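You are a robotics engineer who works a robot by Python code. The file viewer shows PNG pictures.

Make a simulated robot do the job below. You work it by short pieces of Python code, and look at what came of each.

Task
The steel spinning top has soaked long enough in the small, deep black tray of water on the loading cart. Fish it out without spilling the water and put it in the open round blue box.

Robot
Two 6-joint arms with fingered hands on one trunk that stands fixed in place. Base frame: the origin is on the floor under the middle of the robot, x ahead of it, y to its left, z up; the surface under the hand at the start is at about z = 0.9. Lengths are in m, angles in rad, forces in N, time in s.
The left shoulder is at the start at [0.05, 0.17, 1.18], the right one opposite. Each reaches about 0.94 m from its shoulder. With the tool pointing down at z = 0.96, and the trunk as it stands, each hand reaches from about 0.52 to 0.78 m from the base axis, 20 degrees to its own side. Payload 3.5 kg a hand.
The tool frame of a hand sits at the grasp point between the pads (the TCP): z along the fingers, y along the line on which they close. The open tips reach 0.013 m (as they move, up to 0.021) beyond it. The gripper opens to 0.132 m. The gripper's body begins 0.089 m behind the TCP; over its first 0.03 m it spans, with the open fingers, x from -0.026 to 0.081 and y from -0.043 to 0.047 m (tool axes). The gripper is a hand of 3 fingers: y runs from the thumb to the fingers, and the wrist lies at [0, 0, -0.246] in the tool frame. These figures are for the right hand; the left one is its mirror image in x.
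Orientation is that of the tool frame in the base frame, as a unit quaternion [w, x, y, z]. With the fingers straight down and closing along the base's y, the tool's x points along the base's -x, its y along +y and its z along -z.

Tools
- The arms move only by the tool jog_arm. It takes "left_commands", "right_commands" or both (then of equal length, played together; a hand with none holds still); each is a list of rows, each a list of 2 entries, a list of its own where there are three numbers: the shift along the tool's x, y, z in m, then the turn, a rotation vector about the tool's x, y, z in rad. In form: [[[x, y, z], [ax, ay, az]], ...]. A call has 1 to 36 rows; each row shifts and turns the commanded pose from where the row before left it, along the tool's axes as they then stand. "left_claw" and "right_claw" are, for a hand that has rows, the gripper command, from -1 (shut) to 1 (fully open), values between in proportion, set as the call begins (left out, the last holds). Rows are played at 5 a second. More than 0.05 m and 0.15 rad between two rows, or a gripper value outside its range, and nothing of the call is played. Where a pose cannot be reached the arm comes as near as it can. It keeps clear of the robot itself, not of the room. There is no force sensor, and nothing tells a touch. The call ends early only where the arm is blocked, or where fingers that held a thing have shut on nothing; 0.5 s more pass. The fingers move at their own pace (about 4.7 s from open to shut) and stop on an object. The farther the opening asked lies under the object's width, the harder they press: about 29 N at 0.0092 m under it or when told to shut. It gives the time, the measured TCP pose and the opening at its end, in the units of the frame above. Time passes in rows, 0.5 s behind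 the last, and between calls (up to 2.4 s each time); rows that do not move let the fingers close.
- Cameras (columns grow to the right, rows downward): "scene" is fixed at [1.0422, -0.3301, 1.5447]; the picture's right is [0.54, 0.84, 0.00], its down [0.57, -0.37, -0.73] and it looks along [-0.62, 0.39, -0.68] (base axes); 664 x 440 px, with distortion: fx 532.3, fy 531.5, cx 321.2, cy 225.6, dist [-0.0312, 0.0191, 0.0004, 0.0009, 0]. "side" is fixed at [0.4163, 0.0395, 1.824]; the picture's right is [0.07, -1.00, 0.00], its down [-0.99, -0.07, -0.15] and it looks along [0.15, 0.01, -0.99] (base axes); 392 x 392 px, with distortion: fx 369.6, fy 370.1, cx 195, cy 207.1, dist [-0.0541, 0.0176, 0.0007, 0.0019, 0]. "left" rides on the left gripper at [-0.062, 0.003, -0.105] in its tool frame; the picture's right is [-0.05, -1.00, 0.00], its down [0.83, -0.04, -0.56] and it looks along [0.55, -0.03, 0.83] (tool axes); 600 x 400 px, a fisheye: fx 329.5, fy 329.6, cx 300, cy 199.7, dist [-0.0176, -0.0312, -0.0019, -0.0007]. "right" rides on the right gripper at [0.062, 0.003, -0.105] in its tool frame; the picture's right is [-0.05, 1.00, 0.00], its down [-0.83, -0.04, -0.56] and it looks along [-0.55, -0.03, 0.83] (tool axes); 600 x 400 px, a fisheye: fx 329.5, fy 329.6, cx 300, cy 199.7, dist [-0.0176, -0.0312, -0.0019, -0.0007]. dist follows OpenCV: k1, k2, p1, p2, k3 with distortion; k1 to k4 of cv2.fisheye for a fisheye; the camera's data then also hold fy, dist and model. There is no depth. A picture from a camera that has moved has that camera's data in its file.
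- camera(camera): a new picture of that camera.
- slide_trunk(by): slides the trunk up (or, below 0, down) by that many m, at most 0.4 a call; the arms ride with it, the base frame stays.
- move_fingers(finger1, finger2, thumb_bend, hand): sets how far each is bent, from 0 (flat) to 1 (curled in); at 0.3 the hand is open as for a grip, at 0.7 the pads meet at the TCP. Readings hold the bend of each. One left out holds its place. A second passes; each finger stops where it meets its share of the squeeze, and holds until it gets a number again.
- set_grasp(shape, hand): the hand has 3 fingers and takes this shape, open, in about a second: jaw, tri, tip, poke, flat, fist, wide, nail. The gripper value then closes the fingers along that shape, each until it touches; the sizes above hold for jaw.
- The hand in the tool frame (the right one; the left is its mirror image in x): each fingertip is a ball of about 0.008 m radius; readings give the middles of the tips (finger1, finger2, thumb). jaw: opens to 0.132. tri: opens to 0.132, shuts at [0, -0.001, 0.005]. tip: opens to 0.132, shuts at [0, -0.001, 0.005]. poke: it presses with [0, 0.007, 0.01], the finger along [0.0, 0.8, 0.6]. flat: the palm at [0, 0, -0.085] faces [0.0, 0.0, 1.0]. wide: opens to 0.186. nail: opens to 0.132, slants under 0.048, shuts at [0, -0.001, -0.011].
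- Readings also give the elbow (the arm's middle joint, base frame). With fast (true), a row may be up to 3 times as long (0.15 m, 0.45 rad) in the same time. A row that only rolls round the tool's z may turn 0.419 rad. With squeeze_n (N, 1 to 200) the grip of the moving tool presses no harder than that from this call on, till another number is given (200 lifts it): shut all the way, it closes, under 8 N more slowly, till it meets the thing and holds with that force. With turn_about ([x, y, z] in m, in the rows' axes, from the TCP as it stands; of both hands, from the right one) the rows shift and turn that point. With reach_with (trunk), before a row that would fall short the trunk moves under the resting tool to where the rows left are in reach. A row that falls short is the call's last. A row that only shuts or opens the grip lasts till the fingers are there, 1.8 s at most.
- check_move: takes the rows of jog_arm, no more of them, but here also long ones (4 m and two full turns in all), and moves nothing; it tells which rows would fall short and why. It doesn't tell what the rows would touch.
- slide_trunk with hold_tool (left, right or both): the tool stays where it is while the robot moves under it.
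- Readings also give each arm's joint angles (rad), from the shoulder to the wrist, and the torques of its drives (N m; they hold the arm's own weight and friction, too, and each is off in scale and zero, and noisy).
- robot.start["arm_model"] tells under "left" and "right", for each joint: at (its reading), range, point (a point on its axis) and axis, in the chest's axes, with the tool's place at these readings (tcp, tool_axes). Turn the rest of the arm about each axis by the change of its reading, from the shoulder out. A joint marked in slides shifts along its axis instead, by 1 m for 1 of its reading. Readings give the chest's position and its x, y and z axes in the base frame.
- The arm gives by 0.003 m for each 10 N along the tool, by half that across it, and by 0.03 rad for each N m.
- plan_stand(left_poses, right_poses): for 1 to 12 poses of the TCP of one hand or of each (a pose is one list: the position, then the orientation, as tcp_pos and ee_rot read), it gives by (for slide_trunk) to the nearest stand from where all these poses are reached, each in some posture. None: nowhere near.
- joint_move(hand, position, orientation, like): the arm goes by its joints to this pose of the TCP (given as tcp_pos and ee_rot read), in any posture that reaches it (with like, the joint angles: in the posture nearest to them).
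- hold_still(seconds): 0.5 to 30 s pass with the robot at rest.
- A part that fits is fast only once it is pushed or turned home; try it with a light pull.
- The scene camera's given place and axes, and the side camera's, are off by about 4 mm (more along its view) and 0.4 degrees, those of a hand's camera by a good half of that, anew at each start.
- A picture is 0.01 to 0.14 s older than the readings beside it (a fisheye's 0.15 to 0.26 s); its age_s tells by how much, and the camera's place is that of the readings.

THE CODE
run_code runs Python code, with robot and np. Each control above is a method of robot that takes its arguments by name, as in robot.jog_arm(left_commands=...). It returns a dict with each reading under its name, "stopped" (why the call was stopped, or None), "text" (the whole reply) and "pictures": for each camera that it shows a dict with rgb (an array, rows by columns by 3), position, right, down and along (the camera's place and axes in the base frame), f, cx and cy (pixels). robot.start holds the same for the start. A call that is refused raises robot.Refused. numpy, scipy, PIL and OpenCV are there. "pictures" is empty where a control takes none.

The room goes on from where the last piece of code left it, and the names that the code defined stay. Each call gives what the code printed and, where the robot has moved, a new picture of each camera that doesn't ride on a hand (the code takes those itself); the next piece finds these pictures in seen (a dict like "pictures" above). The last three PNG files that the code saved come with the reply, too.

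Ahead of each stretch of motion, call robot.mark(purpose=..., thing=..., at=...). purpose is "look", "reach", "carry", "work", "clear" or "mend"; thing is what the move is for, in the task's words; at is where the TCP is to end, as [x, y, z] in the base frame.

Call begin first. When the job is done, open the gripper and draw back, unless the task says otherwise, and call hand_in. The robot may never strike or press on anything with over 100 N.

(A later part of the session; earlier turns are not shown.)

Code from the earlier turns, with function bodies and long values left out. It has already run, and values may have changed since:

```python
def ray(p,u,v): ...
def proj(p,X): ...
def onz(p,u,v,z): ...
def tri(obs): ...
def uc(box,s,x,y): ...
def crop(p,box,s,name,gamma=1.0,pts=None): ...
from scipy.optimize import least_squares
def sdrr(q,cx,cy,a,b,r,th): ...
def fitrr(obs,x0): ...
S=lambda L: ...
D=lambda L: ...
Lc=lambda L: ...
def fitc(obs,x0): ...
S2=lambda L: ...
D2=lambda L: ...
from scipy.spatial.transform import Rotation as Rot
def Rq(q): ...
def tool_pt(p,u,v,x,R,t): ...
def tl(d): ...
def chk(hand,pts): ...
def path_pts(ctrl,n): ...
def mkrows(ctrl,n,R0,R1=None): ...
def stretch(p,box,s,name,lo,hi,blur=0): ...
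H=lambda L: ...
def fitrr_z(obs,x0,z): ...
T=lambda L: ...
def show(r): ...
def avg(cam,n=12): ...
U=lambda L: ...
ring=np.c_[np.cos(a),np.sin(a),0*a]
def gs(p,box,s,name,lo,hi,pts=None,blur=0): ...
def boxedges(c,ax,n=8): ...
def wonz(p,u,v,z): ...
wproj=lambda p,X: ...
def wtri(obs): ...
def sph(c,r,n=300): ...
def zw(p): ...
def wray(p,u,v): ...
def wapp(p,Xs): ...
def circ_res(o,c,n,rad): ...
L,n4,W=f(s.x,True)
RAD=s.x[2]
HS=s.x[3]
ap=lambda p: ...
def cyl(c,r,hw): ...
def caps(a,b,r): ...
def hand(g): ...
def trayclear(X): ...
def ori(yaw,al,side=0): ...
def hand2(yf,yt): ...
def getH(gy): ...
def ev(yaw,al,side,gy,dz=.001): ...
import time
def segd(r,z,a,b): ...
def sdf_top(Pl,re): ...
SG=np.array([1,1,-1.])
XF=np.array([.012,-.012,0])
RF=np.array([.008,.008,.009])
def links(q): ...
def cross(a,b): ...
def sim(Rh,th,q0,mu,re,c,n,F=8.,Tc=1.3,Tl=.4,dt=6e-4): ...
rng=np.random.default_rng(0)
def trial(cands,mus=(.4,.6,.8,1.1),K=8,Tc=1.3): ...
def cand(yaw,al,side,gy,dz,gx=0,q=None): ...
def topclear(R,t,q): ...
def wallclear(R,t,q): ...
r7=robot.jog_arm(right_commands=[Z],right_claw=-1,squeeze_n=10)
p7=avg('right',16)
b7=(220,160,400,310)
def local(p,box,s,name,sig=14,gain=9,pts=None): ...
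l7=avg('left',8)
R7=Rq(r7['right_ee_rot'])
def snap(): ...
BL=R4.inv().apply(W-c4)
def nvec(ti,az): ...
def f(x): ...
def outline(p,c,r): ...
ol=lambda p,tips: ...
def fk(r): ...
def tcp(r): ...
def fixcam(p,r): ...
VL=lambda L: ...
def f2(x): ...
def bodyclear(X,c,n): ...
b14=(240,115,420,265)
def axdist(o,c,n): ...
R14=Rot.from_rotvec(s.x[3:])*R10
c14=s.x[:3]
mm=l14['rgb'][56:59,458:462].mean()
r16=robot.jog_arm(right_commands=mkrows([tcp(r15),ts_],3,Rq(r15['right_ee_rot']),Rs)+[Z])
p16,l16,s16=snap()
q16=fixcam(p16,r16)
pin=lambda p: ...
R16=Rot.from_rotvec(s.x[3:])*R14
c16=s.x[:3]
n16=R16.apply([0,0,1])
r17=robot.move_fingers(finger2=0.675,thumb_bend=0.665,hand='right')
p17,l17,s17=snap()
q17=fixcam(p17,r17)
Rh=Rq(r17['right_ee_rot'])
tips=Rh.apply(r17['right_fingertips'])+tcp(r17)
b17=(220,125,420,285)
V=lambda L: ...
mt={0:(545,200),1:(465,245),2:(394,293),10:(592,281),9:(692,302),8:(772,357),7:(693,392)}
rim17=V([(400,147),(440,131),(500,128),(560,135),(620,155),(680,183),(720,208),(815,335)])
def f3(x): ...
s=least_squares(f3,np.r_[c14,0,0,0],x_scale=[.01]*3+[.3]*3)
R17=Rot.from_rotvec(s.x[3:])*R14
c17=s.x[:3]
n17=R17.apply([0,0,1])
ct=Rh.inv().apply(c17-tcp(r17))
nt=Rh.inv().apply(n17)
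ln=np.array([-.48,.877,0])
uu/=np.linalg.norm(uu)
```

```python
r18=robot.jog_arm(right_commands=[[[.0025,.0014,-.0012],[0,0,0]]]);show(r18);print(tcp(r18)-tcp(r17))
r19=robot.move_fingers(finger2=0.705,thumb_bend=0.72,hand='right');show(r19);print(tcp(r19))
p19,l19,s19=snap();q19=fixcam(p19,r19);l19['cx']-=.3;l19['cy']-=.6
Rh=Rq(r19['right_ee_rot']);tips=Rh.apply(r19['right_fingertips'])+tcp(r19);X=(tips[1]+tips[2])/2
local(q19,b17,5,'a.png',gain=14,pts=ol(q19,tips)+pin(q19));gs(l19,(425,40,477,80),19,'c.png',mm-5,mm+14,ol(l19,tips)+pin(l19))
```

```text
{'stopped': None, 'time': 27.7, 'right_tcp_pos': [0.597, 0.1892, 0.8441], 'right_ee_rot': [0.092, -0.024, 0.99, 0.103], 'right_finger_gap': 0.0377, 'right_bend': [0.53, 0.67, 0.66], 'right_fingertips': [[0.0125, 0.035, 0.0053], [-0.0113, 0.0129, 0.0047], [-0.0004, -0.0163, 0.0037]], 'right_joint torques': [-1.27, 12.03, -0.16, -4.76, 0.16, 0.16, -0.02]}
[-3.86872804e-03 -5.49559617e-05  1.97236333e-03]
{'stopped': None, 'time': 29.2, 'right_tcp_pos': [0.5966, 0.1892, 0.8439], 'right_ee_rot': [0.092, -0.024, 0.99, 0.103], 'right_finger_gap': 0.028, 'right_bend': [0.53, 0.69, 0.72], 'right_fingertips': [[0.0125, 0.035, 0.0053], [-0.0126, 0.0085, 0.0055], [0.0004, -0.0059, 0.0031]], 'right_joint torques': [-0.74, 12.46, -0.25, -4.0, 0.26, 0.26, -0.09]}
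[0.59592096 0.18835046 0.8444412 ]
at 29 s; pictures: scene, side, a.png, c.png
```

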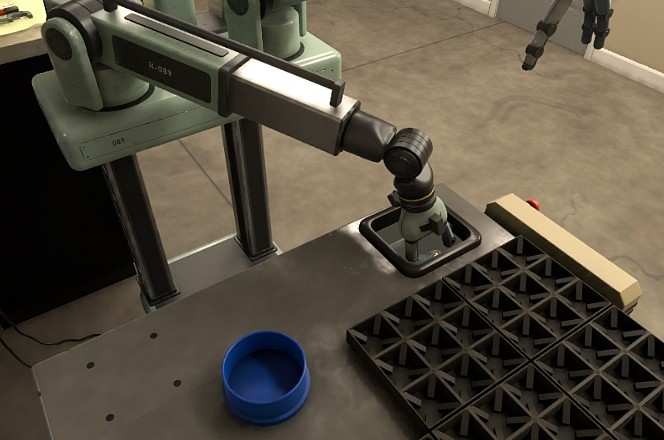

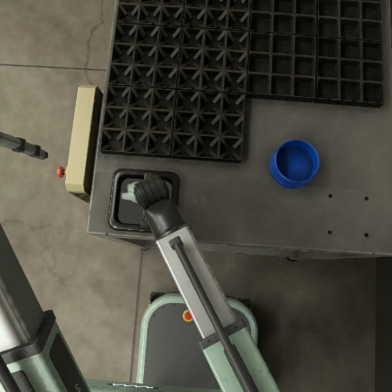

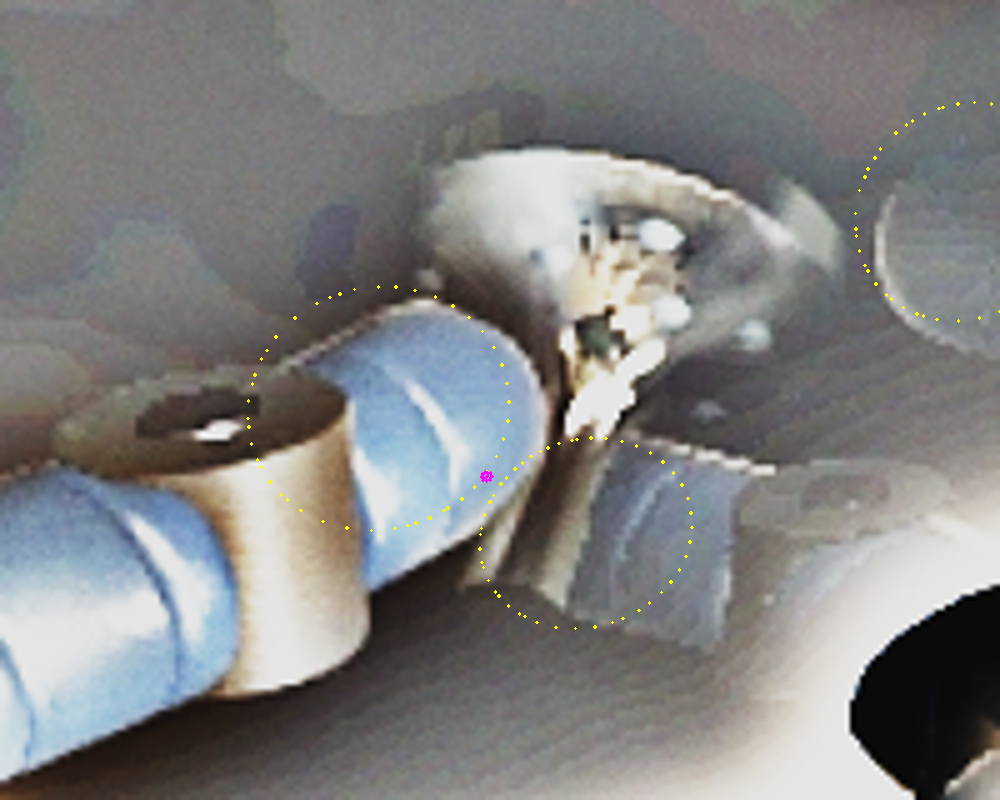

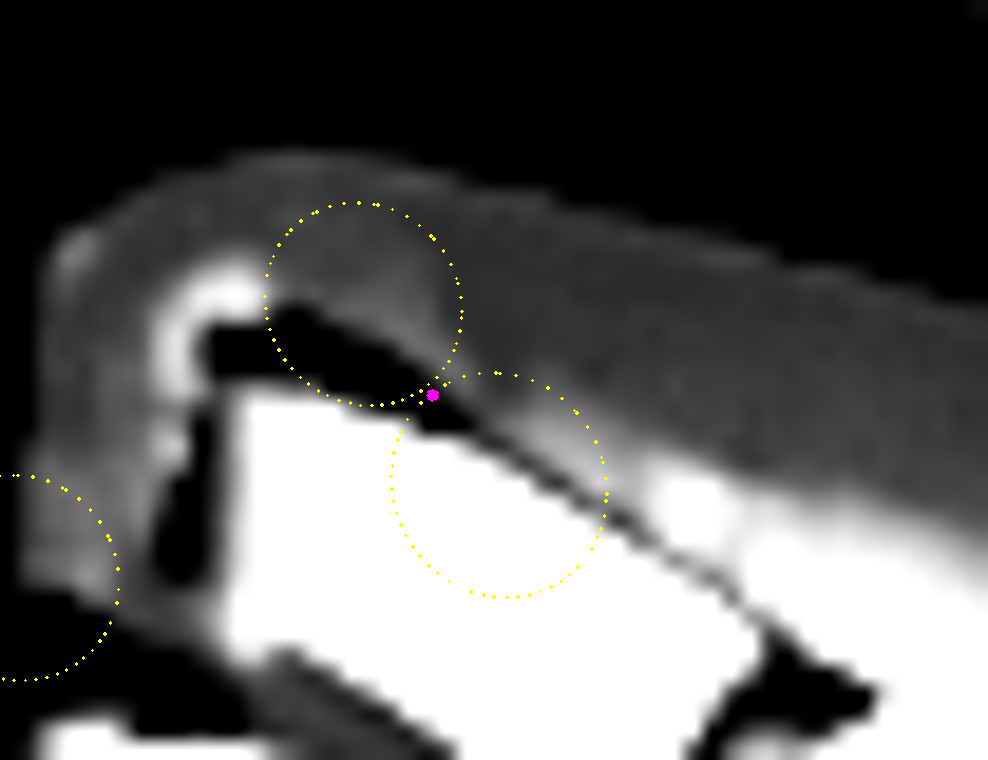

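```python
V=lambda L:[(q19,*uc(b17,5,*q)) for q in L]
q19=fixcam(p19,r19);q19['position']=q19['position']+Rh.apply([0.0003,-.0008,0])
mt={0:(660,234),1:(548,258),2:(428,280),10:(672,312),9:(753,334),7:(708,410)}
rim19=V([(440,173),(480,155),(540,149),(600,155),(660,168),(720,192),(770,218),(800,245)])
def f3(x,zc=None):
    c=x[:3];R=Rot.from_rotvec(x[3:])*R14;n=R.apply([0,0,1]);res=[circ_res(o,c,n,RAD)*1200 for o in rim19]
    pp=wproj(q19,c+R.apply(BL))
    for i in mt: res+=list((pp[i]-V([mt[i]])[0][1:])*.6)
    res+=[axdist(V([(515,595)])[0],c,n)*2000,axdist(V([(560,475)])[0],c,n)*2000]
    o=V([(520,587)])[0];O,d=wray(*o);e=-(d-n*(d@n));e/=np.linalg.norm(e)
    res+=list((wproj(q19,c+n*.0285+.004*e)[0]-o[1:])*.7)
    if zc: res.append((c[2]-zc)*1e4)
    return res
for zc in (.828,.8303,.833,None):
    s=least_squares(lambda x:f3(x,zc),np.r_[c14,0,0,0],x_scale=[.01]*3+[.3]*3);R19=Rot.from_rotvec(s.x[3:])*R14;c19=s.x[:3];n19=R19.apply([0,0,1])
    ct=Rh.inv().apply(c19-tcp(r19));nt=Rh.inv().apply(n19)
    print(c19.round(4),np.degrees([np.arccos(n19[2]),np.arctan2(n19[1],n19[0])]).round(1),round(s.cost,1),'tool',ct.round(4),nt.round(2),[(round(float((tp_-ct)@nt),4),round(float(np.linalg.norm(np.cross(tp_-ct,nt))),4)) for tp_ in r19['right_fingertips']])
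pt=[('red',c19+R19.apply(ring*RAD)),('orange',c19+R19.apply(ring*RAD-[0,0,.004])),('lime',np.vstack([c19+R19.apply(ring[::3]*.004+[0,0,h]) for h in (.0285,)])),('cyan',c19+R19.apply(BL))]
local(q19,b17,5,'a.png',gain=14,pts=ol(q19,tips)+ap(q19))
s19=avg('scene',20);s19['late']=True;s19['cx']-=.5;s19['cy']+=1.7
gs(s19,(400,225,465,280),15,'b.png',58,85,ol(s19,tips)+ap(s19))
```

```text
[0.5978 0.2012 0.828 ] [ 33.4 -45.4] 2.4 tool [0.0009 0.0091 0.0188] [-0.52 -0.24 -0.82] [(-0.0013, 0.0314), (0.0181, 0.0057), (0.0167, 0.0139)]
[0.5965 0.2006 0.8303] [ 33.3 -45.2] 3.0 tool [0.0017 0.0091 0.0163] [-0.52 -0.24 -0.82] [(-0.0029, 0.03), (0.0164, 0.0071), (0.015, 0.0132)]
[0.595  0.1999 0.833 ] [ 33.2 -45.1] 5.4 tool [0.0027 0.009  0.0133] [-0.53 -0.24 -0.82] [(-0.0048, 0.0285), (0.0145, 0.0092), (0.013, 0.0127)]
[0.5979 0.2012 0.8278] [ 33.4 -45.4] 2.4 tool [0.0008 0.0091 0.0191] [-0.52 -0.24 -0.82] [(-0.0011, 0.0315), (0.0183, 0.0056), (0.0169, 0.014)]
at 29 s; pictures: a.png, b.png
```

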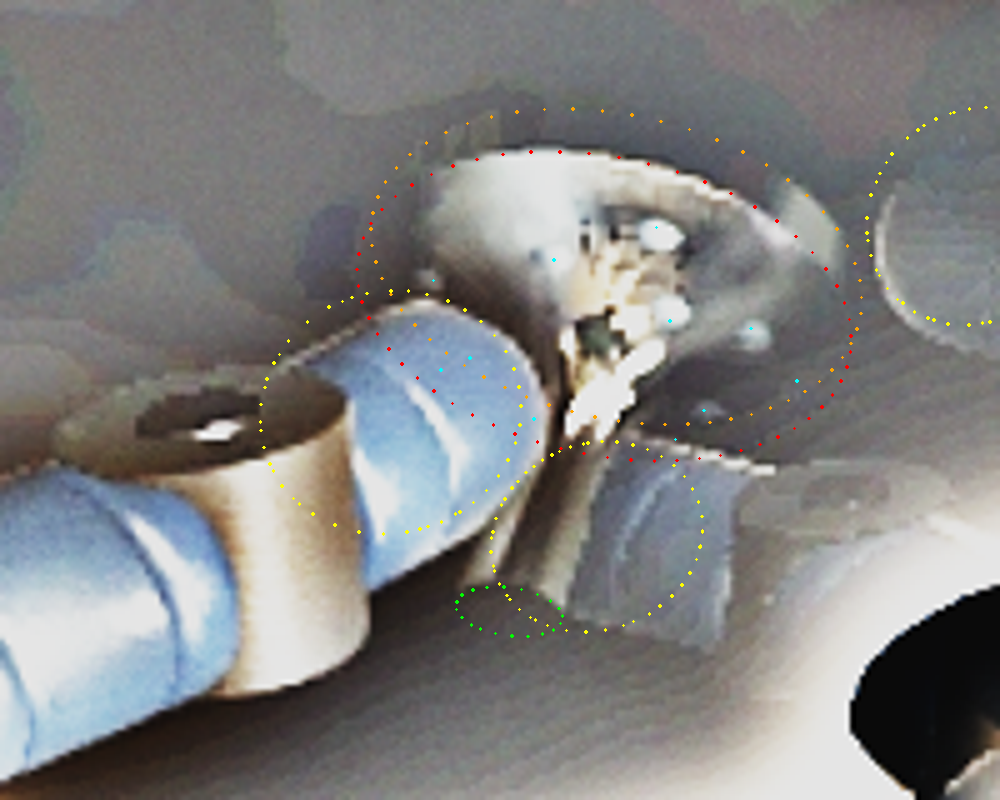

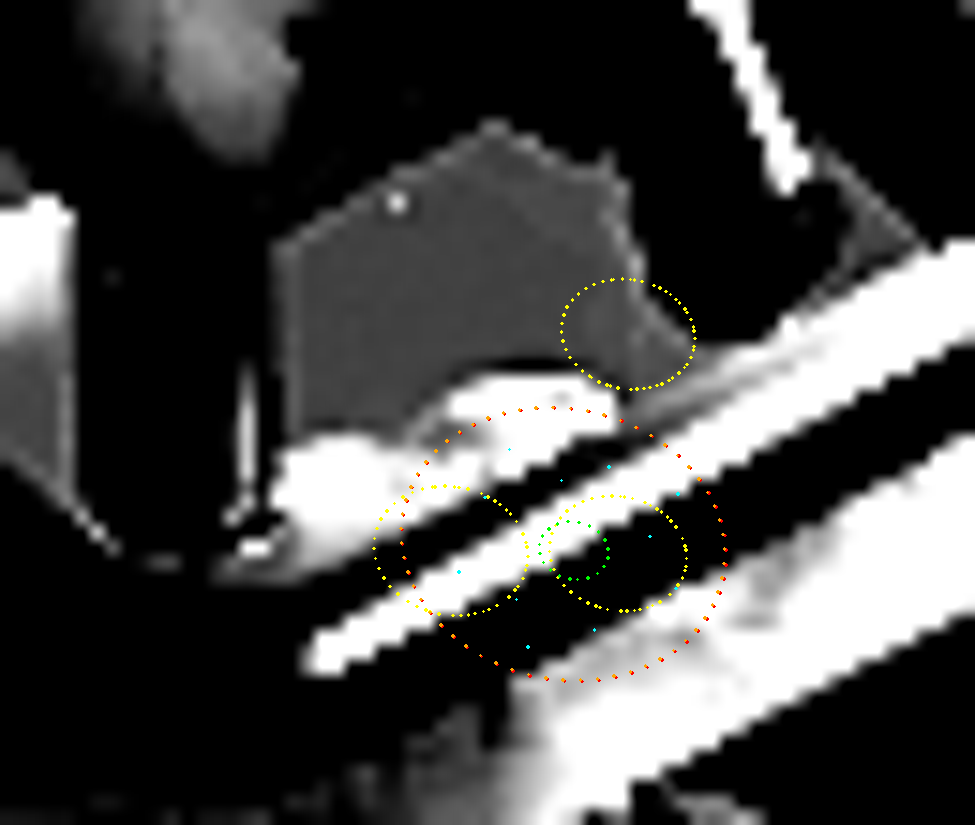

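```python
PROF=[(0,-.018),(.0192,-.004),(.0192,0),(.012,.002),(.007,.005),(.0041,.011),(.0041,.0285),(0,.0285)];ZC=-.002
def sdf2(Pl):
    r=np.hypot(Pl[...,0],Pl[...,1])+1e-9;z=Pl[...,2]+ZC
    D=np.array([segd(r,z,a,b) for a,b in zip(PROF[:-1],PROF[1:])]);k=D[:,0].argmin(0)
    B=np.take_along_axis(D,k[None,None],0)[0];gr=B[1]/(B[0]+1e-12);gz=B[2]/(B[0]+1e-12)
    return B[0],np.stack([gr*Pl[...,0]/r,gr*Pl[...,1]/r,gz],-1)
def links2(q):
    tip=np.stack([XF+0*q,SG*q,.0045+0*q],-1)
    a=np.radians(np.where(SG>0,32+(.035-q)*900,9+(.0363-q)*950));Ln=np.array([.0243,.0243,.0232])
    dip=tip+np.stack([0*q,SG*Ln*np.sin(a),-Ln*np.cos(a)],-1)
    pip=np.stack([XF+0*q,SG*(.0525+.3*(q-.035)),-.049+0*q],-1)
    return np.concatenate([tip,dip],1),np.concatenate([dip-tip,pip-dip],1)
ZFL=.818;RF6=np.tile(RF,2);SG6=np.tile(SG,2)
def sim2(Rh,th,q0,mu,c,n,ctl,T_,F=8.,dt=6e-4,muf=.4):
    N=len(q0);m=.08;I=1.5e-5;k=3500.
    x=c+n*ZC;ax=np.cross([0,0,1],n);ang=np.arccos(n[:,2]);R=Rot.from_rotvec(ax/np.linalg.norm(ax,axis=1)[:,None]*ang[:,None])
    v=np.zeros((N,3));w=np.zeros((N,3));q=q0.copy();ts=np.zeros((N,6));S_=np.zeros((N,10,3));Fy=np.zeros((N,3));th=th.copy()
    MU=np.c_[np.tile(mu[:,None],6),np.full((N,4),muf)];share=np.array([.5,.5,1])*F;RhT=Rh.transpose(0,2,1)
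    for it in range(int(T_/dt)):
        vh,qt=ctl(it*dt);vh=np.broadcast_to(vh,(N,3));th+=vh*dt
        qd=np.clip((qt-q)*20,-.016,.016);qd=np.where(qd<0,qd*np.clip((share-Fy)/(.3*share),0,1),qd);q+=qd*dt
        M=R.as_matrix();MT=M.transpose(0,2,1);tip,ax=links2(q)
        Pw=(tip+ts[...,None]*ax)@RhT+th[:,None];aw=ax@RhT
        d,g=sdf2((Pw-x[:,None])@M);g=g@MT
        ts=np.clip(ts-.15*(g*aw).sum(-1)/.024,0,1)
        nz=M[:,:,2];dn=nz*nz[:,2:3]-[0,0,1];dn/=np.linalg.norm(dn,axis=1)[:,None]+1e-9
        fp=np.stack([dn*a+nz*(b-ZC) for a,b in (PROF[0],PROF[1],PROF[2],PROF[6])],1)
        r=np.concatenate([Pw-g*d[...,None]-x[:,None],fp],1)
        nn=np.concatenate([-g,np.broadcast_to([0,0,1.],(N,4,3))],1)
        pen=np.concatenate([RF6-d,ZFL-x[:,2:3]-fp[:,:,2]],1)
        vr=v[:,None]+cross(w[:,None],r);vr[:,:6]-=(SG6*np.tile(qd,2))[...,None]*Rh[:,None,:,1]+vh[:,None]
        vn=(vr*nn).sum(-1);fn=np.maximum(k*pen-3*vn,0)*(pen>0);vt=vr-vn[...,None]*nn
        S_-=k*vt*dt;S_-=(S_*nn).sum(-1)[...,None]*nn;ft=S_-2*vt
        sc_=np.minimum(1,MU*fn/(np.linalg.norm(ft,axis=-1)+1e-12))[...,None];ft*=sc_;S_*=sc_
        Fc=fn[...,None]*nn+ft;Fy=-(Fc[:,:6]*Rh[:,None,:,1]).sum(-1)*SG6;Fy=Fy[:,:3]+Fy[:,3:]
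        v+=dt*(Fc.sum(1)/m+[0,0,-9]-3*v);w+=dt*(cross(r,Fc).sum(1)/I-10*w)
        x+=v*dt;R=Rot.from_rotvec(w*dt)*R
    nz=R.as_matrix()[:,:,2];c_=x-nz*ZC
    return dict(c=c_,n=nz,q=q,Fy=Fy,ct=np.einsum('nij,ni->nj',Rh,c_-th),nt=np.einsum('nij,ni->nj',Rh,nz))
# broad search: top leaning toward +x at the origin, any relative turn of the hand
cC=np.array([0,0,ZFL+.0146]);nC=nvec(np.radians(36),0)
def mk(yaw,al,side,gx,gy,hz,q=.036):
    R=ori(yaw,al,side);t=cC-R.apply([gx,gy,.0045]);qq=np.array([q,q,q+.001]);tip,_=links2(qq[None])
    low=((R.apply(tip[0,:3])+t)[:,2]-RF).min()-ZFL;ez=-R.apply([0,0,1]);return R,t+ez*(hz-low)/ez[2],qq
Cs=[(rng.uniform(-180,180),rng.uniform(-20,10),rng.uniform(-8,8),rng.uniform(-.008,.008),rng.uniform(-.005,.005),rng.choice([0,0,.002,.004,.006])) for _ in range(500)]
ctl=lambda t:(np.array([0,0,.06 if 1.9<t<2.5 else 0]),np.array([.006,.006,.007]))
def run(Cs,mus,K=1,sd_=0):
    A=[]
    for c in Cs:
        R,t,q=mk(*c)
        for mu in mus:
            for j in range(K): A.append((R.as_matrix(),t+[0,0,max(-c[5],rng.normal(0,sd_*.7))],q,mu,cC+np.r_[rng.normal(0,sd_,2),0],nvec(np.radians(36),rng.normal(0,sd_*60))))
    o=sim2(*[np.array(z,float) for z in zip(*A)],ctl,2.8);return {k:v.reshape((len(Cs),len(mus),K)+v.shape[1:]) for k,v in o.items()}
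t0=time.time();o=run(Cs,(.25,.5));print(time.time()-t0)
ok=o['c'][...,2]>ZFL+.035;print(ok.mean((0,2)))
for i in sorted(np.where(ok[:,0,0])[0],key=lambda i:Cs[i][0]): print(np.round(Cs[i][:3]),np.round(np.array(Cs[i][3:])*1000),ok[i,:,0],'q',(o['q'][i,0,0]*1000).round(),'ct',(o['ct'][i,0,0]*1000).round(),'nt',o['nt'][i,0,0].round(1))
```

```text
rue  True] q [7. 6. 7.] ct [ -6.   6. -19.] nt [-0.7  0.7  0.1]
[ 29. -10.  -3.] [ 6. -2.  0.] [ True  True] q [6. 6. 7.] ct [ -6.  11. -18.] nt [-0.9  0.2  0.3]
[30. -2.  3.] [-1.  1.  2.] [ True  True] q [19. 17. 19.] ct [ 6. -2.  3.] nt [-0.2 -0.5 -0.8]
[ 30. -15.   1.] [-5.  2.  0.] [ True  True] q [17. 17. 18.] ct [-1.  0. -1.] nt [ 0.2 -0.7 -0.7]
[34.  8. -3.] [-3.  1.  0.] [ True  True] q [18. 18. 19.] ct [ 3. -1.  1.] nt [-0.3 -0.6 -0.7]
[34. -7. -6.] [ 3. -4.  2.] [ True  True] q [18. 17. 18.] ct [ 4. -3.  5.] nt [-0.5 -0.5 -0.7]
[ 34. -11.   2.] [1. 4. 2.] [ True  True] q [19.  6. 14.] ct [10. -2.  8.] nt [ 0.3 -0.9  0.2]
[ 36. -15.   1.] [-5. -0.  6.] [ True  True] q [18. 19. 19.] ct [-2. -3.  6.] nt [-0.  -0.5 -0.8]
[37. -4. -0.] [2. 1. 6.] [ True  True] q [8. 6. 7.] ct [-10.   7. -17.] nt [-0.7  0.7  0.3]
[42.  4.  6.] [-7. -4.  4.] [ True  True] q [18. 19. 19.] ct [-3. -3.  7.] nt [ 0.1 -0.5 -0.9]
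[ 42. -16.  -1.] [-0. -2.  2.] [ True  True] q [19.  6. 15.] ct [ 9. -2.  5.] nt [ 0.4 -0.9 -0.1]
[42. -3.  8.] [-8.  2.  0.] [ True  True] q [18. 18. 19.] ct [-1. -1.  2.] nt [ 0.  -0.6 -0.8]
[46. -9. -3.] [-2. -0.  4.] [ True  True] q [18. 19. 19.] ct [ 1. -2.  6.] nt [-0.1 -0.6 -0.8]
[ 48. -13.   1.] [-6.  3.  0.] [ True  True] q [17. 17. 18.] ct [-1.  0. -1.] nt [ 0.1 -0.7 -0.7]
[49. -9.  3.] [-5. -4.  0.] [ True  True] q [17. 17. 19.] ct [-1. -0. -1.] nt [ 0.1 -0.6 -0.8]
[ 50. -15.   2.] [-2. -0.  0.] [ True  True] q [17. 17. 18.] ct [-1.  0. -2.] nt [ 0.2 -0.7 -0.7]
[50. -1.  4.] [ 1. -2.  6.] [ True  True] q [18.  6. 15.] ct [ 4. -0.  5.] nt [-0.8 -0.4 -0.4]
[50.  9.  4.] [0. 3. 0.] [ True  True] q [18. 17. 19.] ct [ 4. -1. -0.] nt [-0.3 -0.6 -0.7]
[53.  3.  1.] [-1.  5.  0.] [ True  True] q [17. 17. 18.] ct [ 0.  1. -2.] nt [-0.1 -0.7 -0.7]
[54.  2.  0.] [ 1. -4.  4.] [ True  True] q [18. 18. 19.] ct [ 4. -2.  3.] nt [-0.2 -0.6 -0.8]
[54.  3.  3.] [-8. -3.  0.] [ True  True] q [17. 18. 19.] ct [-1.  0. -1.] nt [ 0.1 -0.6 -0.8]
[56.  3. -1.] [1. 3. 4.] [ True  True] q [18. 18. 19.] ct [ 4. -2.  3.] nt [-0.2 -0.6 -0.8]
[ 58. -10.   3.] [-5. -3.  6.] [ True  True] q [ 6. 19. 15.] ct [-9. -1.  5.] nt [-0.3 -0.9 -0.1]
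[60. -8. -1.] [-6.  2.  6.] [ True  True] q [6. 6. 7.] ct [  5.  11. -18.] nt [1.  0.1 0.1]
[61.  1.  1.] [-1. -1.  4.] [ True  True] q [18. 18. 19.] ct [ 2. -2.  3.] nt [-0.1 -0.6 -0.8]
[63. -2. -6.] [ 7. -4.  2.] [ True  True] q [7. 6. 7.] ct [-41.   5.   2.] nt [0.2 0.7 0.7]
[64.  8. -7.] [ 3. -5.  2.] [ True  True] q [18.  6. 15.] ct [ 4. -1.  5.] nt [-0.8 -0.4 -0.4]
[ 65. -20.   3.] [-2. -2.  0.] [ True  True] q [17. 17. 18.] ct [-0.  0. -2.] nt [ 0.2 -0.7 -0.7]
[65.  8.  3.] [ 4. -0.  2.] [ True  True] q [18. 17. 19.] ct [ 5. -2.  2.] nt [-0.3 -0.5 -0.8]
[66. -9.  2.] [-0. -2.  2.] [ True  True] q [18. 17. 19.] ct [ 1. -1.  2.] nt [-0.  -0.6 -0.8]
[68. -7. -4.] [ 1. -2.  0.] [ True  True] q [18. 18. 19.] ct [ 1. -1.  2.] nt [-0.1 -0.6 -0.8]
[71.  6.  7.] [-2. -4.  0.] [ True  True] q [18. 18. 19.] ct [ 2. -1.  2.] nt [-0.1 -0.6 -0.8]
[72.  5. -4.] [ 6. -0.  0.] [ True  True] q [18. 18. 18.] ct [ 5. -2.  2.] nt [-0.4 -0.6 -0.7]
[72. -2.  1.] [-1. -1.  2.] [ True  True] q [18. 18. 19.] ct [ 0. -1.  1.] nt [-0.  -0.6 -0.8]
[73. -5. -4.] [-1.  1.  0.] [ True  True] q [18. 18. 19.] ct [ 0. -0.  1.] nt [-0.  -0.6 -0.8]
[75.  2.  2.] [-4.  2.  6.] [ True  True] q [19. 19. 19.] ct [-0. -3.  6.] nt [ 0.  -0.5 -0.8]
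[76.  7. -1.] [ 2. -1.  0.] [ True  True] q [18. 17. 19.] ct [ 2. -0. -1.] nt [-0.2 -0.6 -0.7]
[78.  8. -3.] [-2.  4.  0.] [ True  True] q [18. 18. 19.] ct [ 1. -1.  1.] nt [-0.1 -0.6 -0.8]
[79.  6. -0.] [5. 3. 0.] [ True  True] q [18. 16. 18.] ct [ 4. -1. -2.] nt [-0.3 -0.6 -0.7]
[79.  4. -6.] [-2.  1.  4.] [ True  True] q [18.  6. 15.] ct [ 4. -1.  5.] nt [-0.8 -0.4 -0.5]
[80. -1.  1.] [-7.  0.  0.] [ True  True] q [17. 18. 18.] ct [-3.  0. -2.] nt [ 0.2 -0.7 -0.7]
[82.  8. -1.] [6. 2. 6.] [ True  True] q [18.  6. 15.] ct [ 3. -0.  6.] nt [-0.9 -0.4 -0.3]
[83.  7. -6.] [ 6. -4.  2.] [ True  True] q [6. 6. 7.] ct [ -5.  11. -18.] nt [-1.   0.1  0.1]
[ 84. -12.   6.] [-2.  3.  4.] [ True  True] q [18. 19. 19.] ct [-3. -3.  6.] nt [ 0.2 -0.5 -0.8]
[85. -2. -1.] [-4.  3.  0.] [ True  True] q [17. 17. 18.] ct [-0.  1. -2.] nt [ 0.1 -0.7 -0.7]
[ 85. -11.   8.] [2. 5. 4.] [ True  True] q [19. 15. 19.] ct [-1. -4.  6.] nt [ 0.4 -0.6 -0.7]
[85.  3.  7.] [-5.  1.  0.] [ True  True] q [17. 18. 19.] ct [-3. -1.  2.] nt [ 0.1 -0.6 -0.8]
[89.  1.  3.] [-1.  0.  0.] [ True  True] q [17. 17. 19.] ct [-0.  0. -1.] nt [ 0.  -0.6 -0.8]
[92.  4.  4.] [-0. -2.  4.] [ True  True] q [18. 18. 20.] ct [ 0. -2.  5.] nt [ 0.  -0.5 -0.8]
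[92.  7. -1.] [5. 1. 2.] [ True  True] q [18. 18. 19.] ct [ 3. -1.  2.] nt [-0.2 -0.6 -0.8]
[93. -1. -6.] [-5.  5.  4.] [ True  True] q [6. 6. 7.] ct [ -0.  14. -15.] nt [0.  0.7 0.7]
[ 95. -13.  -2.] [6. 4. 4.] [ True False] q [18. 18. 19.] ct [ 1. -2.  5.] nt [-0.1 -0.6 -0.8]
[96. -5. -5.] [1. 2. 0.] [ True  True] q [18. 18. 19.] ct [-0. -1.  2.] nt [ 0.  -0.6 -0.8]
[97. -0.  8.] [0. 2. 0.] [ True  True] q [18. 18. 19.] ct [-0. -1.  3.] nt [ 0.  -0.6 -0.8]
[100.  -8.  -3.] [-2. -1.  2.] [ True  True] q [18. 18. 19.] ct [-2. -2.  3.] nt [ 0.2 -0.6 -0.8]
[103.  -2.  -5.] [-3. -2.  0.] [ True  True] q [18. 17. 19.] ct [-2. -1.  2.] nt [ 0.3 -0.6 -0.7]
[104.  -6.  -2.] [ 2. -0.  0.] [ True  True] q [18. 18. 19.] ct [-0. -0.  1.] nt [ 0.1 -0.6 -0.8]
[105. -14.   3.] [-3. -4.  0.] [ True  True] q [17. 18. 19.] ct [-4. -1. -1.] nt [ 0.3 -0.6 -0.7]
[112.  -4.  -2.] [-5. -2.  2.] [ True  True] q [18. 18. 19.] ct [-5. -2.  2.] nt [ 0.3 -0.6 -0.8]
[113. -11.   6.] [ 1. -4.  4.] [ True  True] q [19. 16. 19.] ct [-2. -3.  5.] nt [ 0.4 -0.6 -0.7]
[116.   1.  -4.] [-3.  3.  0.] [ True  True] q [18. 18. 19.] ct [-2. -1.  1.] nt [ 0.2 -0.6 -0.8]
[116. -18.   1.] [-2.  3.  0.] [ True  True] q [17. 18. 18.] ct [-5. -2. -1.] nt [ 0.4 -0.6 -0.7]
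[117.   3.   5.] [-3. -1.  2.] [ True  True] q [18. 19. 19.] ct [-3. -2.  4.] nt [ 0.1 -0.5 -0.8]
[117.   2.   2.] [-3. -3.  6.] [ True  True] q [6. 8. 7.] ct [  5.  11. -17.] nt [1.  0.1 0.2]
[118.   1.   2.] [ 2. -3.  0.] [ True  True] q [17. 17. 19.] ct [-0.  0. -1.] nt [ 0.1 -0.6 -0.8]
[122.  -5.  -2.] [-2.  4.  0.] [ True  True] q [17. 18. 19.] ct [-4. -1.  0.] nt [ 0.3 -0.6 -0.8]
[129.   3.  -0.] [4. 4. 4.] [ True  True] q [18. 18. 19.] ct [-1. -1.  3.] nt [ 0.  -0.6 -0.8]
[130.  -5.  -4.] [-2. -5.  0.] [ True  True] q [18. 18. 18.] ct [-4. -2.  2.] nt [ 0.3 -0.6 -0.7]
[131. -12.   2.] [3. 4. 0.] [ True  True] q [17. 17. 18.] ct [-2. -0. -2.] nt [ 0.3 -0.7 -0.7]
[132.  -6.   7.] [ 4. -4.  0.] [ True  True] q [18. 18. 19.] ct [-2. -1.  2.] nt [ 0.1 -0.6 -0.8]
[134. -11.  -7.] [3. 4. 4.] [ True  True] q [ 6. 18. 15.] ct [-3. -0.  7.] nt [ 0.8 -0.4 -0.4]
[135.   1.  -2.] [ 0. -0.  6.] [ True  True] q [17. 17. 18.] ct [-4. -3.  5.] nt [ 0.5 -0.5 -0.7]
[149.  -9.  -8.] [-6. -3.  2.] [ True  True] q [ 6. 19. 16.] ct [-5. -1.  5.] nt [ 0.7 -0.4 -0.6]
[151. -12.   8.] [5. 4. 0.] [ True  True] q [18. 18. 19.] ct [-4. -2.  2.] nt [ 0.2 -0.6 -0.8]
[151.   6.   3.] [ 4. -4.  2.] [ True  True] q [6. 6. 7.] ct [  0.   9. -19.] nt [-0.   1.   0.3]
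[156.  -9.  -1.] [1. 5. 6.] [ True  True] q [ 6. 18. 15.] ct [-3. -0.  6.] nt [ 0.9 -0.4 -0.3]
[162.  -7.  -5.] [0. 3. 2.] [ True  True] q [6. 6. 7.] ct [  5.  11. -18.] nt [1.  0.1 0.1]
[164.   6.  -7.] [-5. -3.  4.] [ True  True] q [6. 6. 7.] ct [  3. -11.  15.] nt [ 0.8 -0.3 -0.5]
[164.  -9.   0.] [-6. -1.  4.] [ True  True] q [6. 6. 7.] ct [  5.  11. -18.] nt [1.  0.1 0.1]
[164.  10.   1.] [2. 1. 6.] [ True  True] q [18. 19. 19.] ct [-3. -3.  6.] nt [ 0.2 -0.5 -0.8]
[165. -11.   7.] [-4. -4.  0.] [ True  True] q [ 6. 25. 24.] ct [-4.  2.  2.] nt [ 0.7  0.2 -0.7]
[170.   1.  -4.] [1. 4. 0.] [ True  True] q [17. 19. 19.] ct [-6. -2.  1.] nt [ 0.3 -0.6 -0.8]
[173. -12.  -4.] [-4.  2.  4.] [ True  True] q [ 6. 19. 16.] ct [-6. -2.  6.] nt [ 0.6 -0.4 -0.6]
[177.  -4.  -2.] [-0. -1.  6.] [ True  True] q [10. 25. 23.] ct [-1.  2.  7.] nt [ 0.5  0.1 -0.9]
at 29 s; pictures: none, as the robot has not moved
```

```python
q7=fixcam(p7,r7);V=lambda L:[(q7,*uc(b7,6,*q)) for q in L]
rim7=V([(330,277),(380,237),(420,230),(570,258),(660,340),(730,420),(773,520),(780,590)]);low7=V([(600,222),(680,290),(750,352),(790,420),(825,520),(823,600)])
def f7(x):
    c=x[:3];n=nvec(x[3],x[4]);res=[circ_res(o,c,n,RAD)*2200 for o in rim7]+[circ_res(o,c-n*x[5],n,RAD)*2200 for o in low7]
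    res+=[axdist(V([(225,682)])[0],c,n)*1500,axdist(V([(375,590)])[0],c,n)*1500]
    o=V([(215,690)])[0];O,d=wray(*o);e=-(d-n*(d@n));e/=np.linalg.norm(e)
    res+=list((wproj(q7,c+n*.0285+.004*e)[0]-o[1:])*.3)
    o=(l7,*uc((400,30),8,505,260));O,d=wray(*o);e=-(d-n*(d@n));e/=np.linalg.norm(e)
    res+=list((wproj(l7,c+n*.0285+.004*e)[0]-[.3,.6]-o[1:])*1.)
    return res
s=least_squares(f7,[.595,.19,.833,.9,-1.3,.004],x_scale=[.01]*3+[.3]*2+[.01]);c7=s.x[:3];n7=nvec(*s.x[3:5]);print(c7.round(4),np.degrees(s.x[3:5]),s.x[5],np.round(s.fun,1))
ct=R7.inv().apply(c7-tcp(r7));nt=R7.inv().apply(n7);print(ct.round(4),nt.round(2),[(round(float((tp_-ct)@nt),4),round(float(np.linalg.norm(np.cross(tp_-ct,nt))),4)) for tp_ in r7['right_fingertips']])
a_=np.cross([0,0,1],n7);Ra=Rot.from_rotvec(a_/np.linalg.norm(a_)*s.x[3])
pt=[('red',c7+Ra.apply(ring*RAD)),('orange',c7+Ra.apply(ring*RAD-[0,0,s.x[5]])),('lime',c7+Ra.apply(ring[::3]*.004+[0,0,.0285])),('cyan',c7+np.outer([-.018],n7))]
local(q7,b7,6,'a.png',gain=14,pts=ol(q7,R7.apply(r7['right_fingertips'])+tcp(r7))+ap(q7))
```

```text
[0.6014 0.1885 0.8339] [ 48.02536199 -77.06873212] 0.004020005774820904 [-0.1  0.2 -0.3  0.6 -1.   0.1  0.2  0.   0.7 -1.3  0.1 -0.1  0.5  0.4
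 -0.1 -1.3 -1.   0.4 -0.2 -0.1]
[-0.0095 -0.0029  0.0019] [-0.04 -0.64 -0.77] [(-0.0101, 0.023), (-0.0157, 0.0135), (0.008, 0.0156)]
at 29 s; pictures: a.png
```

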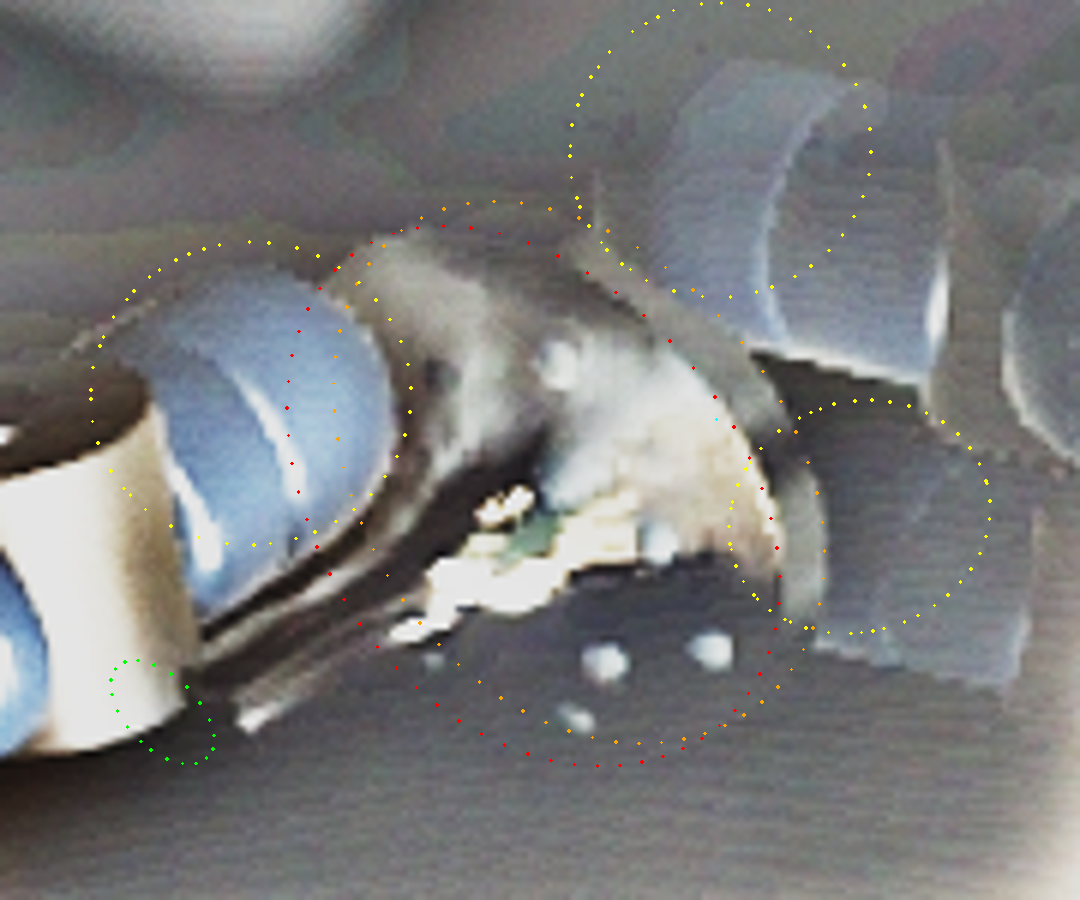

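```python
KF=np.array([3150,3150,6300.])
def wall_sd(X):
    z=X[...,2];a=.059+.085*(z-.88);b=.066+.085*(z-.88);r=.019
    dx=X[...,0]-.5645;dy=X[...,1]-.179;x=np.maximum(abs(dx)-(a-r),0);y=np.maximum(abs(dy)-(b-r),0);h=np.hypot(x,y)+1e-12
    return h-r,np.stack([-np.sign(dx)*x/h,-np.sign(dy)*y/h,0*h],-1)
def sim3(Rh,th,q0,mu,tau,c,n,ctl,T_,F=200.,dt=6e-4,muf=.4,walls=False,log=None):
    N=len(q0);m=.08;I=1.5e-5;k=3500.
    x=c+n*ZC;ax=np.cross([0,0,1],n);ang=np.arccos(n[:,2]);R=Rot.from_rotvec(ax/np.linalg.norm(ax,axis=1)[:,None]*ang[:,None])
    v=np.zeros((N,3));w=np.zeros((N,3));q=q0.copy();qc=q0.copy();ts=np.zeros((N,6));S_=np.zeros((N,10,3));Fy=np.zeros((N,3));th=th.copy()
    MU=np.c_[np.tile(mu[:,None],6),np.ones((N,4))*np.reshape(muf,(-1,1))];share=np.array([.5,.5,1])*F;RhT=Rh.transpose(0,2,1)
    def state():
        nz=R.as_matrix()[:,:,2];c_=x-nz*ZC
        return dict(c=c_,n=nz,q=q.copy(),Fy=Fy,ct=np.einsum('nij,ni->nj',Rh,c_-th),nt=np.einsum('nij,ni->nj',Rh,nz))
    for it in range(int(T_/dt)):
        vh,qt=ctl(it*dt);vh=np.broadcast_to(vh,(N,3));th+=vh*dt
        qc+=np.clip((qt-qc)*20,-.015,.015)*dt;qd=np.clip((Fy-np.minimum(KF*(q-qc),share))/60,-.03,.03);q+=qd*dt
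        M=R.as_matrix();MT=M.transpose(0,2,1);tip,ax=links2(q)
        Pw=(tip+ts[...,None]*ax)@RhT+th[:,None];aw=ax@RhT
        d,g=sdf2((Pw-x[:,None])@M);g=g@MT
        ts=np.clip(ts-.02*(g*aw).sum(-1)/.024,0,1)
        nz=M[:,:,2];dn=nz*nz[:,2:3]-[0,0,1];dn/=np.linalg.norm(dn,axis=1)[:,None]+1e-9
        fp=np.stack([dn*a+nz*(b-ZC) for a,b in (PROF[0],PROF[1],PROF[2],PROF[-2])],1)
        r=np.concatenate([Pw-g*d[...,None]-x[:,None],fp],1)
        nn=np.concatenate([-g,np.broadcast_to([0,0,1.],(N,4,3))],1)
        pen=np.concatenate([RF6-d,ZFL-x[:,2:3]-fp[:,:,2]],1)
        vr=v[:,None]+cross(w[:,None],r);vr[:,:6]-=(SG6*np.tile(qd,2))[...,None]*Rh[:,None,:,1]+vh[:,None]
        vn=(vr*nn).sum(-1);fn=np.maximum(k*pen-3*vn,0)*(pen>0);vt=vr-vn[...,None]*nn
        S_-=k*vt*dt;S_*=1-dt/tau[:,None,None];S_-=(S_*nn).sum(-1)[...,None]*nn;ft=S_-2*vt
        sc_=np.minimum(1,MU*fn/(np.linalg.norm(ft,axis=-1)+1e-12))[...,None];ft*=sc_;S_*=sc_
        Fc=fn[...,None]*nn+ft;Fy=-(Fc[:,:6]*Rh[:,None,:,1]).sum(-1)*SG6;Fy=Fy[:,:3]+Fy[:,3:]
        v+=dt*(Fc.sum(1)/m+[0,0,-9]-3*v);w+=dt*(cross(r,Fc).sum(1)/I-10*w)
        x+=v*dt;R=Rot.from_rotvec(w*dt)*R
        if log is not None and it%500==499: log.append(state())
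    return state()
# replay of the first grip
A=[];grid=[(mu,tau) for mu in (.1,.2,.35,.6,1.) for tau in (.15,.6,100)]
for mu,tau in grid:
    for j in range(8): A.append((R7.as_matrix(),np.array([.5913,.1876,.8345]),[.033,.033,.034],mu,tau,np.array([.5895,.194,ZFL+.0146])+np.r_[rng.normal(0,.001,2),0],n4))
lg=[];o=sim3(*[np.array(z,float) for z in zip(*A)],lambda t:(np.array([0,0,.022 if 2.7<t<3.7 else 0]),np.array([.004,.004,.005])),4.2,F=10,log=lg)
for i,g_ in enumerate(grid):
    sl=slice(8*i,8*i+8);print(g_,'held',(o['c'][sl,2]>ZFL+.028).mean(),'t=2.1 q',np.median(lg[6]['q'][sl]*1000,0).round(),'ct',np.median(lg[6]['ct'][sl]*1000,0).round(),'nt',np.median(lg[6]['nt'][sl],0).round(1))
```

```text
(0.1, 0.15) held 0.0 t=2.1 q [4. 4. 5.] ct [-36.  -6.  10.] nt [-0.6 -0.3 -0.7]
(0.1, 0.6) held 0.0 t=2.1 q [4. 4. 5.] ct [-37.   1.  11.] nt [-0.7  0.  -0.7]
(0.1, 100) held 0.125 t=2.1 q [4. 4. 5.] ct [-37.   0.  11.] nt [-0.7 -0.1 -0.7]
(0.2, 0.15) held 0.0 t=2.1 q [4. 4. 5.] ct [-41.  -2.  12.] nt [-0.7  0.1 -0.6]
(0.2, 0.6) held 0.0 t=2.1 q [4. 4. 5.] ct [-45.   2.  13.] nt [-0.8  0.1 -0.6]
(0.2, 100) held 0.0 t=2.1 q [4. 4. 5.] ct [-47.   2.  14.] nt [-0.8  0.1 -0.6]
(0.35, 0.15) held 0.0 t=2.1 q [ 6. 22. 12.] ct [-11.   0.   1.] nt [-0.2 -0.9 -0.4]
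(0.35, 0.6) held 0.375 t=2.1 q [ 6. 22. 12.] ct [-10.   1.   0.] nt [-0.2 -0.9 -0.4]
(0.35, 100) held 0.75 t=2.1 q [ 6. 22.  9.] ct [-11.   2.   0.] nt [-0.3 -0.9 -0.2]
(0.6, 0.15) held 0.5 t=2.1 q [13. 19. 17.] ct [-6. -1.  1.] nt [-0.1 -0.7 -0.7]
(0.6, 0.6) held 1.0 t=2.1 q [13. 20. 17.] ct [-5. -1.  2.] nt [-0.1 -0.7 -0.7]
(0.6, 100) held 1.0 t=2.1 q [11. 20. 16.] ct [-7. -1.  1.] nt [-0.2 -0.7 -0.7]
(1.0, 0.15) held 0.875 t=2.1 q [24. 20. 23.] ct [ 1.  2. -0.] nt [ 0.5 -0.1 -0.8]
(1.0, 0.6) held 1.0 t=2.1 q [24. 23. 24.] ct [1. 1. 2.] nt [ 0.4 -0.  -0.9]
(1.0, 100) held 1.0 t=2.1 q [24. 24. 24.] ct [1. 1. 2.] nt [ 0.4  0.  -0.9]
at 29 s; pictures: none, as the robot has not moved
```

```python
def run3(Cs,mts,K=1,sd_=0,T_=6.5):
    A=[];QT=[]
    for c in Cs:
        R,t,q=mk(*c[:6],q=.034)
        for mu,tau in mts:
            for j in range(K):
                A.append((R.as_matrix(),t+[0,0,max(-c[5],rng.normal(0,sd_*.7))],q,mu,tau,cC+np.r_[rng.normal(0,sd_,2),0],nvec(np.radians(36),rng.normal(0,sd_*60))));QT.append([c[6],c[6],c[6]+.001])
    QT=np.array(QT)
    o=sim3(*[np.array(z,float) for z in zip(*A)],lambda t:(np.array([0,0,.05 if 2<t<2.8 else 0]),QT),T_,F=29)
    return {k:v.reshape((len(Cs),len(mts),K)+v.shape[1:]) for k,v in o.items()}
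Cs=[(yaw,0,0,0,0,hz,qt) for yaw in (0,30,50,70,90,-45,-90) for hz in (0,.003) for qt in (.008,.014,.0165)]
t0=time.time();o=run3(Cs,[(.35,.2),(.55,.2)],K=6,sd_=.0015);print(time.time()-t0)
ok=o['c'][...,2]>ZFL+.04
for i,c in enumerate(Cs):
    k=ok[i];print(c[0],c[5],c[6],ok[i].mean(1).round(1),*([np.median(o[n_][i][k],0).round(3) for n_ in ('q','ct','nt')]+[np.median(o['Fy'][i][k],0).round(1)] if k.any() else []))
```

```text
26.76172375679016
0 0 0.008 [0. 0.]
0 0 0.014 [0.2 0. ] [0.014 0.014 0.015] [-0.007  0.005 -0.01 ] [-0.925  0.376  0.062] [-0.   0.4  0.3]
0 0 0.0165 [0.2 0. ] [0.017 0.017 0.018] [-0.005  0.007 -0.009] [-0.989  0.043  0.139] [0.2 0.3 0.5]
0 0.003 0.008 [0.2 0.2] [0.008 0.008 0.009] [-0.003  0.009 -0.015] [-0.493  0.6    0.404] [0.2 0.2 0.5]
0 0.003 0.014 [0.  0.2] [0.014 0.014 0.015] [-0.007  0.004 -0.009] [-0.887  0.46   0.044] [-0.   0.6  0.6]
0 0.003 0.0165 [0.2 0.2] [0.017 0.017 0.018] [0.003 0.001 0.005] [-0.284  0.114 -0.574] [1.9 0.4 2.3]
30 0 0.008 [0.2 0.3] [0.008 0.008 0.009] [-0.     0.008 -0.018] [ 0.002 -0.794 -0.556] [0.2 0.2 0.3]
30 0 0.014 [0.7 1. ] [0.015 0.014 0.016] [ 0.006 -0.001 -0.006] [-0.174 -0.613 -0.623] [3.4 0.9 5.2]
30 0 0.0165 [0.8 1. ] [0.018 0.017 0.018] [ 0.005 -0.001 -0.001] [-0.274 -0.611 -0.72 ] [4.1 1.1 5.9]
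30 0.003 0.008 [0.7 0.3] [0.008 0.008 0.009] [ 0.001 -0.003 -0.016] [-0.711 -0.672  0.215] [0.4 0.1 0.5]
30 0.003 0.014 [0.8 0.8] [0.014 0.014 0.015] [ 0.011 -0.004 -0.009] [-0.772 -0.49  -0.384] [0.7 0.  0.7]
30 0.003 0.0165 [0.8 1. ] [0.018 0.017 0.018] [ 0.007 -0.003  0.001] [-0.274 -0.571 -0.726] [3.8 0.  4.9]
50 0 0.008 [0.  0.7] [0.008 0.008 0.009] [-0.     0.008 -0.018] [ 0.008 -0.781 -0.622] [0.2 0.2 0.3]
50 0 0.014 [1. 1.] [0.015 0.015 0.016] [-0.     0.003 -0.009] [-0.102 -0.794 -0.606] [2.7 3.6 6.3]
50 0 0.0165 [1. 1.] [0.018 0.017 0.019] [ 0.002  0.    -0.002] [-0.179 -0.656 -0.734] [4.3 2.4 6.6]
50 0.003 0.008 [0.5 0.2] [0.008 0.008 0.009] [-0.003 -0.001 -0.017] [-0.511 -0.451  0.732] [0.2 0.1 0.3]
50 0.003 0.014 [1. 1.] [0.016 0.016 0.017] [ 0.001  0.001 -0.003] [-0.142 -0.674 -0.722] [ 6.7  5.1 12.2]
50 0.003 0.0165 [1. 1.] [0.018 0.017 0.019] [ 0.003 -0.001  0.   ] [-0.188 -0.609 -0.768] [4.5 2.9 7.4]
70 0 0.008 [0.5 1. ] [0.008 0.008 0.009] [ 0.     0.008 -0.018] [ 0.019 -0.802 -0.593] [0.2 0.2 0.3]
70 0 0.014 [1. 1.] [0.015 0.015 0.016] [-0.     0.003 -0.008] [-0.06  -0.778 -0.624] [3.3 3.9 7.4]
70 0 0.0165 [1. 1.] [0.017 0.017 0.018] [ 0.     0.001 -0.004] [-0.063 -0.707 -0.707] [2.6 2.6 5.2]
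70 0.003 0.008 [0.2 0.5] [0.008 0.008 0.009] [-0.     0.008 -0.019] [ 0.006 -0.8   -0.589] [0.2 0.2 0.3]
70 0.003 0.014 [0.8 1. ] [0.016 0.016 0.017] [-0.     0.001 -0.003] [-0.083 -0.697 -0.71 ] [ 5.7  5.9 11.7]
70 0.003 0.0165 [1. 1.] [0.018 0.018 0.019] [ 0.    -0.     0.001] [-0.096 -0.627 -0.769] [3.6 3.8 7.4]
90 0 0.008 [0.3 0.8] [0.008 0.008 0.009] [-0.     0.007 -0.018] [ 0.011 -0.879 -0.475] [0.2 0.2 0.3]
90 0 0.014 [1. 1.] [0.014 0.014 0.015] [-0.     0.004 -0.011] [-0.014 -0.813 -0.582] [1.4 1.5 2.9]
90 0 0.0165 [1. 1.] [0.017 0.017 0.018] [-0.     0.001 -0.003] [-0.002 -0.692 -0.721] [2.8 2.8 5.7]
90 0.003 0.008 [0.3 0.5] [0.008 0.008 0.009] [-0.     0.007 -0.018] [ 0.002 -0.88  -0.475] [0.2 0.2 0.3]
90 0.003 0.014 [0.8 1. ] [0.016 0.016 0.017] [ 0.     0.001 -0.003] [-0.019 -0.696 -0.701] [ 5.5  5.6 11.6]
90 0.003 0.0165 [1. 1.] [0.018 0.018 0.019] [ 0.    -0.     0.001] [-0.009 -0.628 -0.776] [3.8 3.6 7.3]
-45 0 0.008 [0.2 0.5] [0.008 0.008 0.009] [-0.001  0.014 -0.017] [0.032 0.82  0.562] [0.1 0.  0.2]
-45 0 0.014 [0.2 0.2] [0.015 0.015 0.016] [-0.001  0.006  0.006] [ 0.02   0.89  -0.001] [2.2 3.  5.9]
-45 0 0.0165 [0.2 0.2] [0.017 0.017 0.018] [0.    0.005 0.007] [-0.005  0.84  -0.543] [0.7 0.6 1.3]
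-45 0.003 0.008 [0.3 0.5] [0.008 0.008 0.009] [ 0.     0.009 -0.015] [0.001 0.947 0.255] [0.3 0.3 0.4]
-45 0.003 0.014 [0.  0.3] [0.015 0.015 0.016] [0.    0.006 0.011] [-0.005  0.901 -0.434] [1.9 1.8 3.6]
-45 0.003 0.0165 [0.3 0.7] [0.017 0.017 0.018] [0.    0.005 0.007] [-0.059  0.847 -0.513] [0.8 0.5 1.3]
-90 0 0.008 [0.3 0.7] [0.008 0.008 0.009] [ 0.     0.009 -0.014] [-0.003  0.923  0.386] [1.4 1.4 2.8]
-90 0 0.014 [0. 1.] [0.015 0.015 0.016] [0.    0.006 0.009] [-0.002  0.889 -0.457] [2.1 2.2 4.5]
-90 0 0.0165 [0.7 0.8] [0.017 0.017 0.018] [0.    0.005 0.006] [ 0.     0.84  -0.542] [0.6 0.6 1.3]
-90 0.003 0.008 [0.2 0.3] [0.009 0.009 0.01 ] [-0.001  0.009 -0.014] [0.009 0.916 0.402] [2.2 1.9 4.4]
-90 0.003 0.014 [0.  0.8] [0.014 0.015 0.015] [0.    0.006 0.011] [-0.003  0.909 -0.417] [1.5 1.6 3.1]
-90 0.003 0.0165 [1.  0.7] [0.017 0.017 0.018] [-0.     0.005  0.008] [ 0.001  0.824 -0.566] [0.6 0.6 1.2]
at 29 s; pictures: none, as the robot has not moved
```

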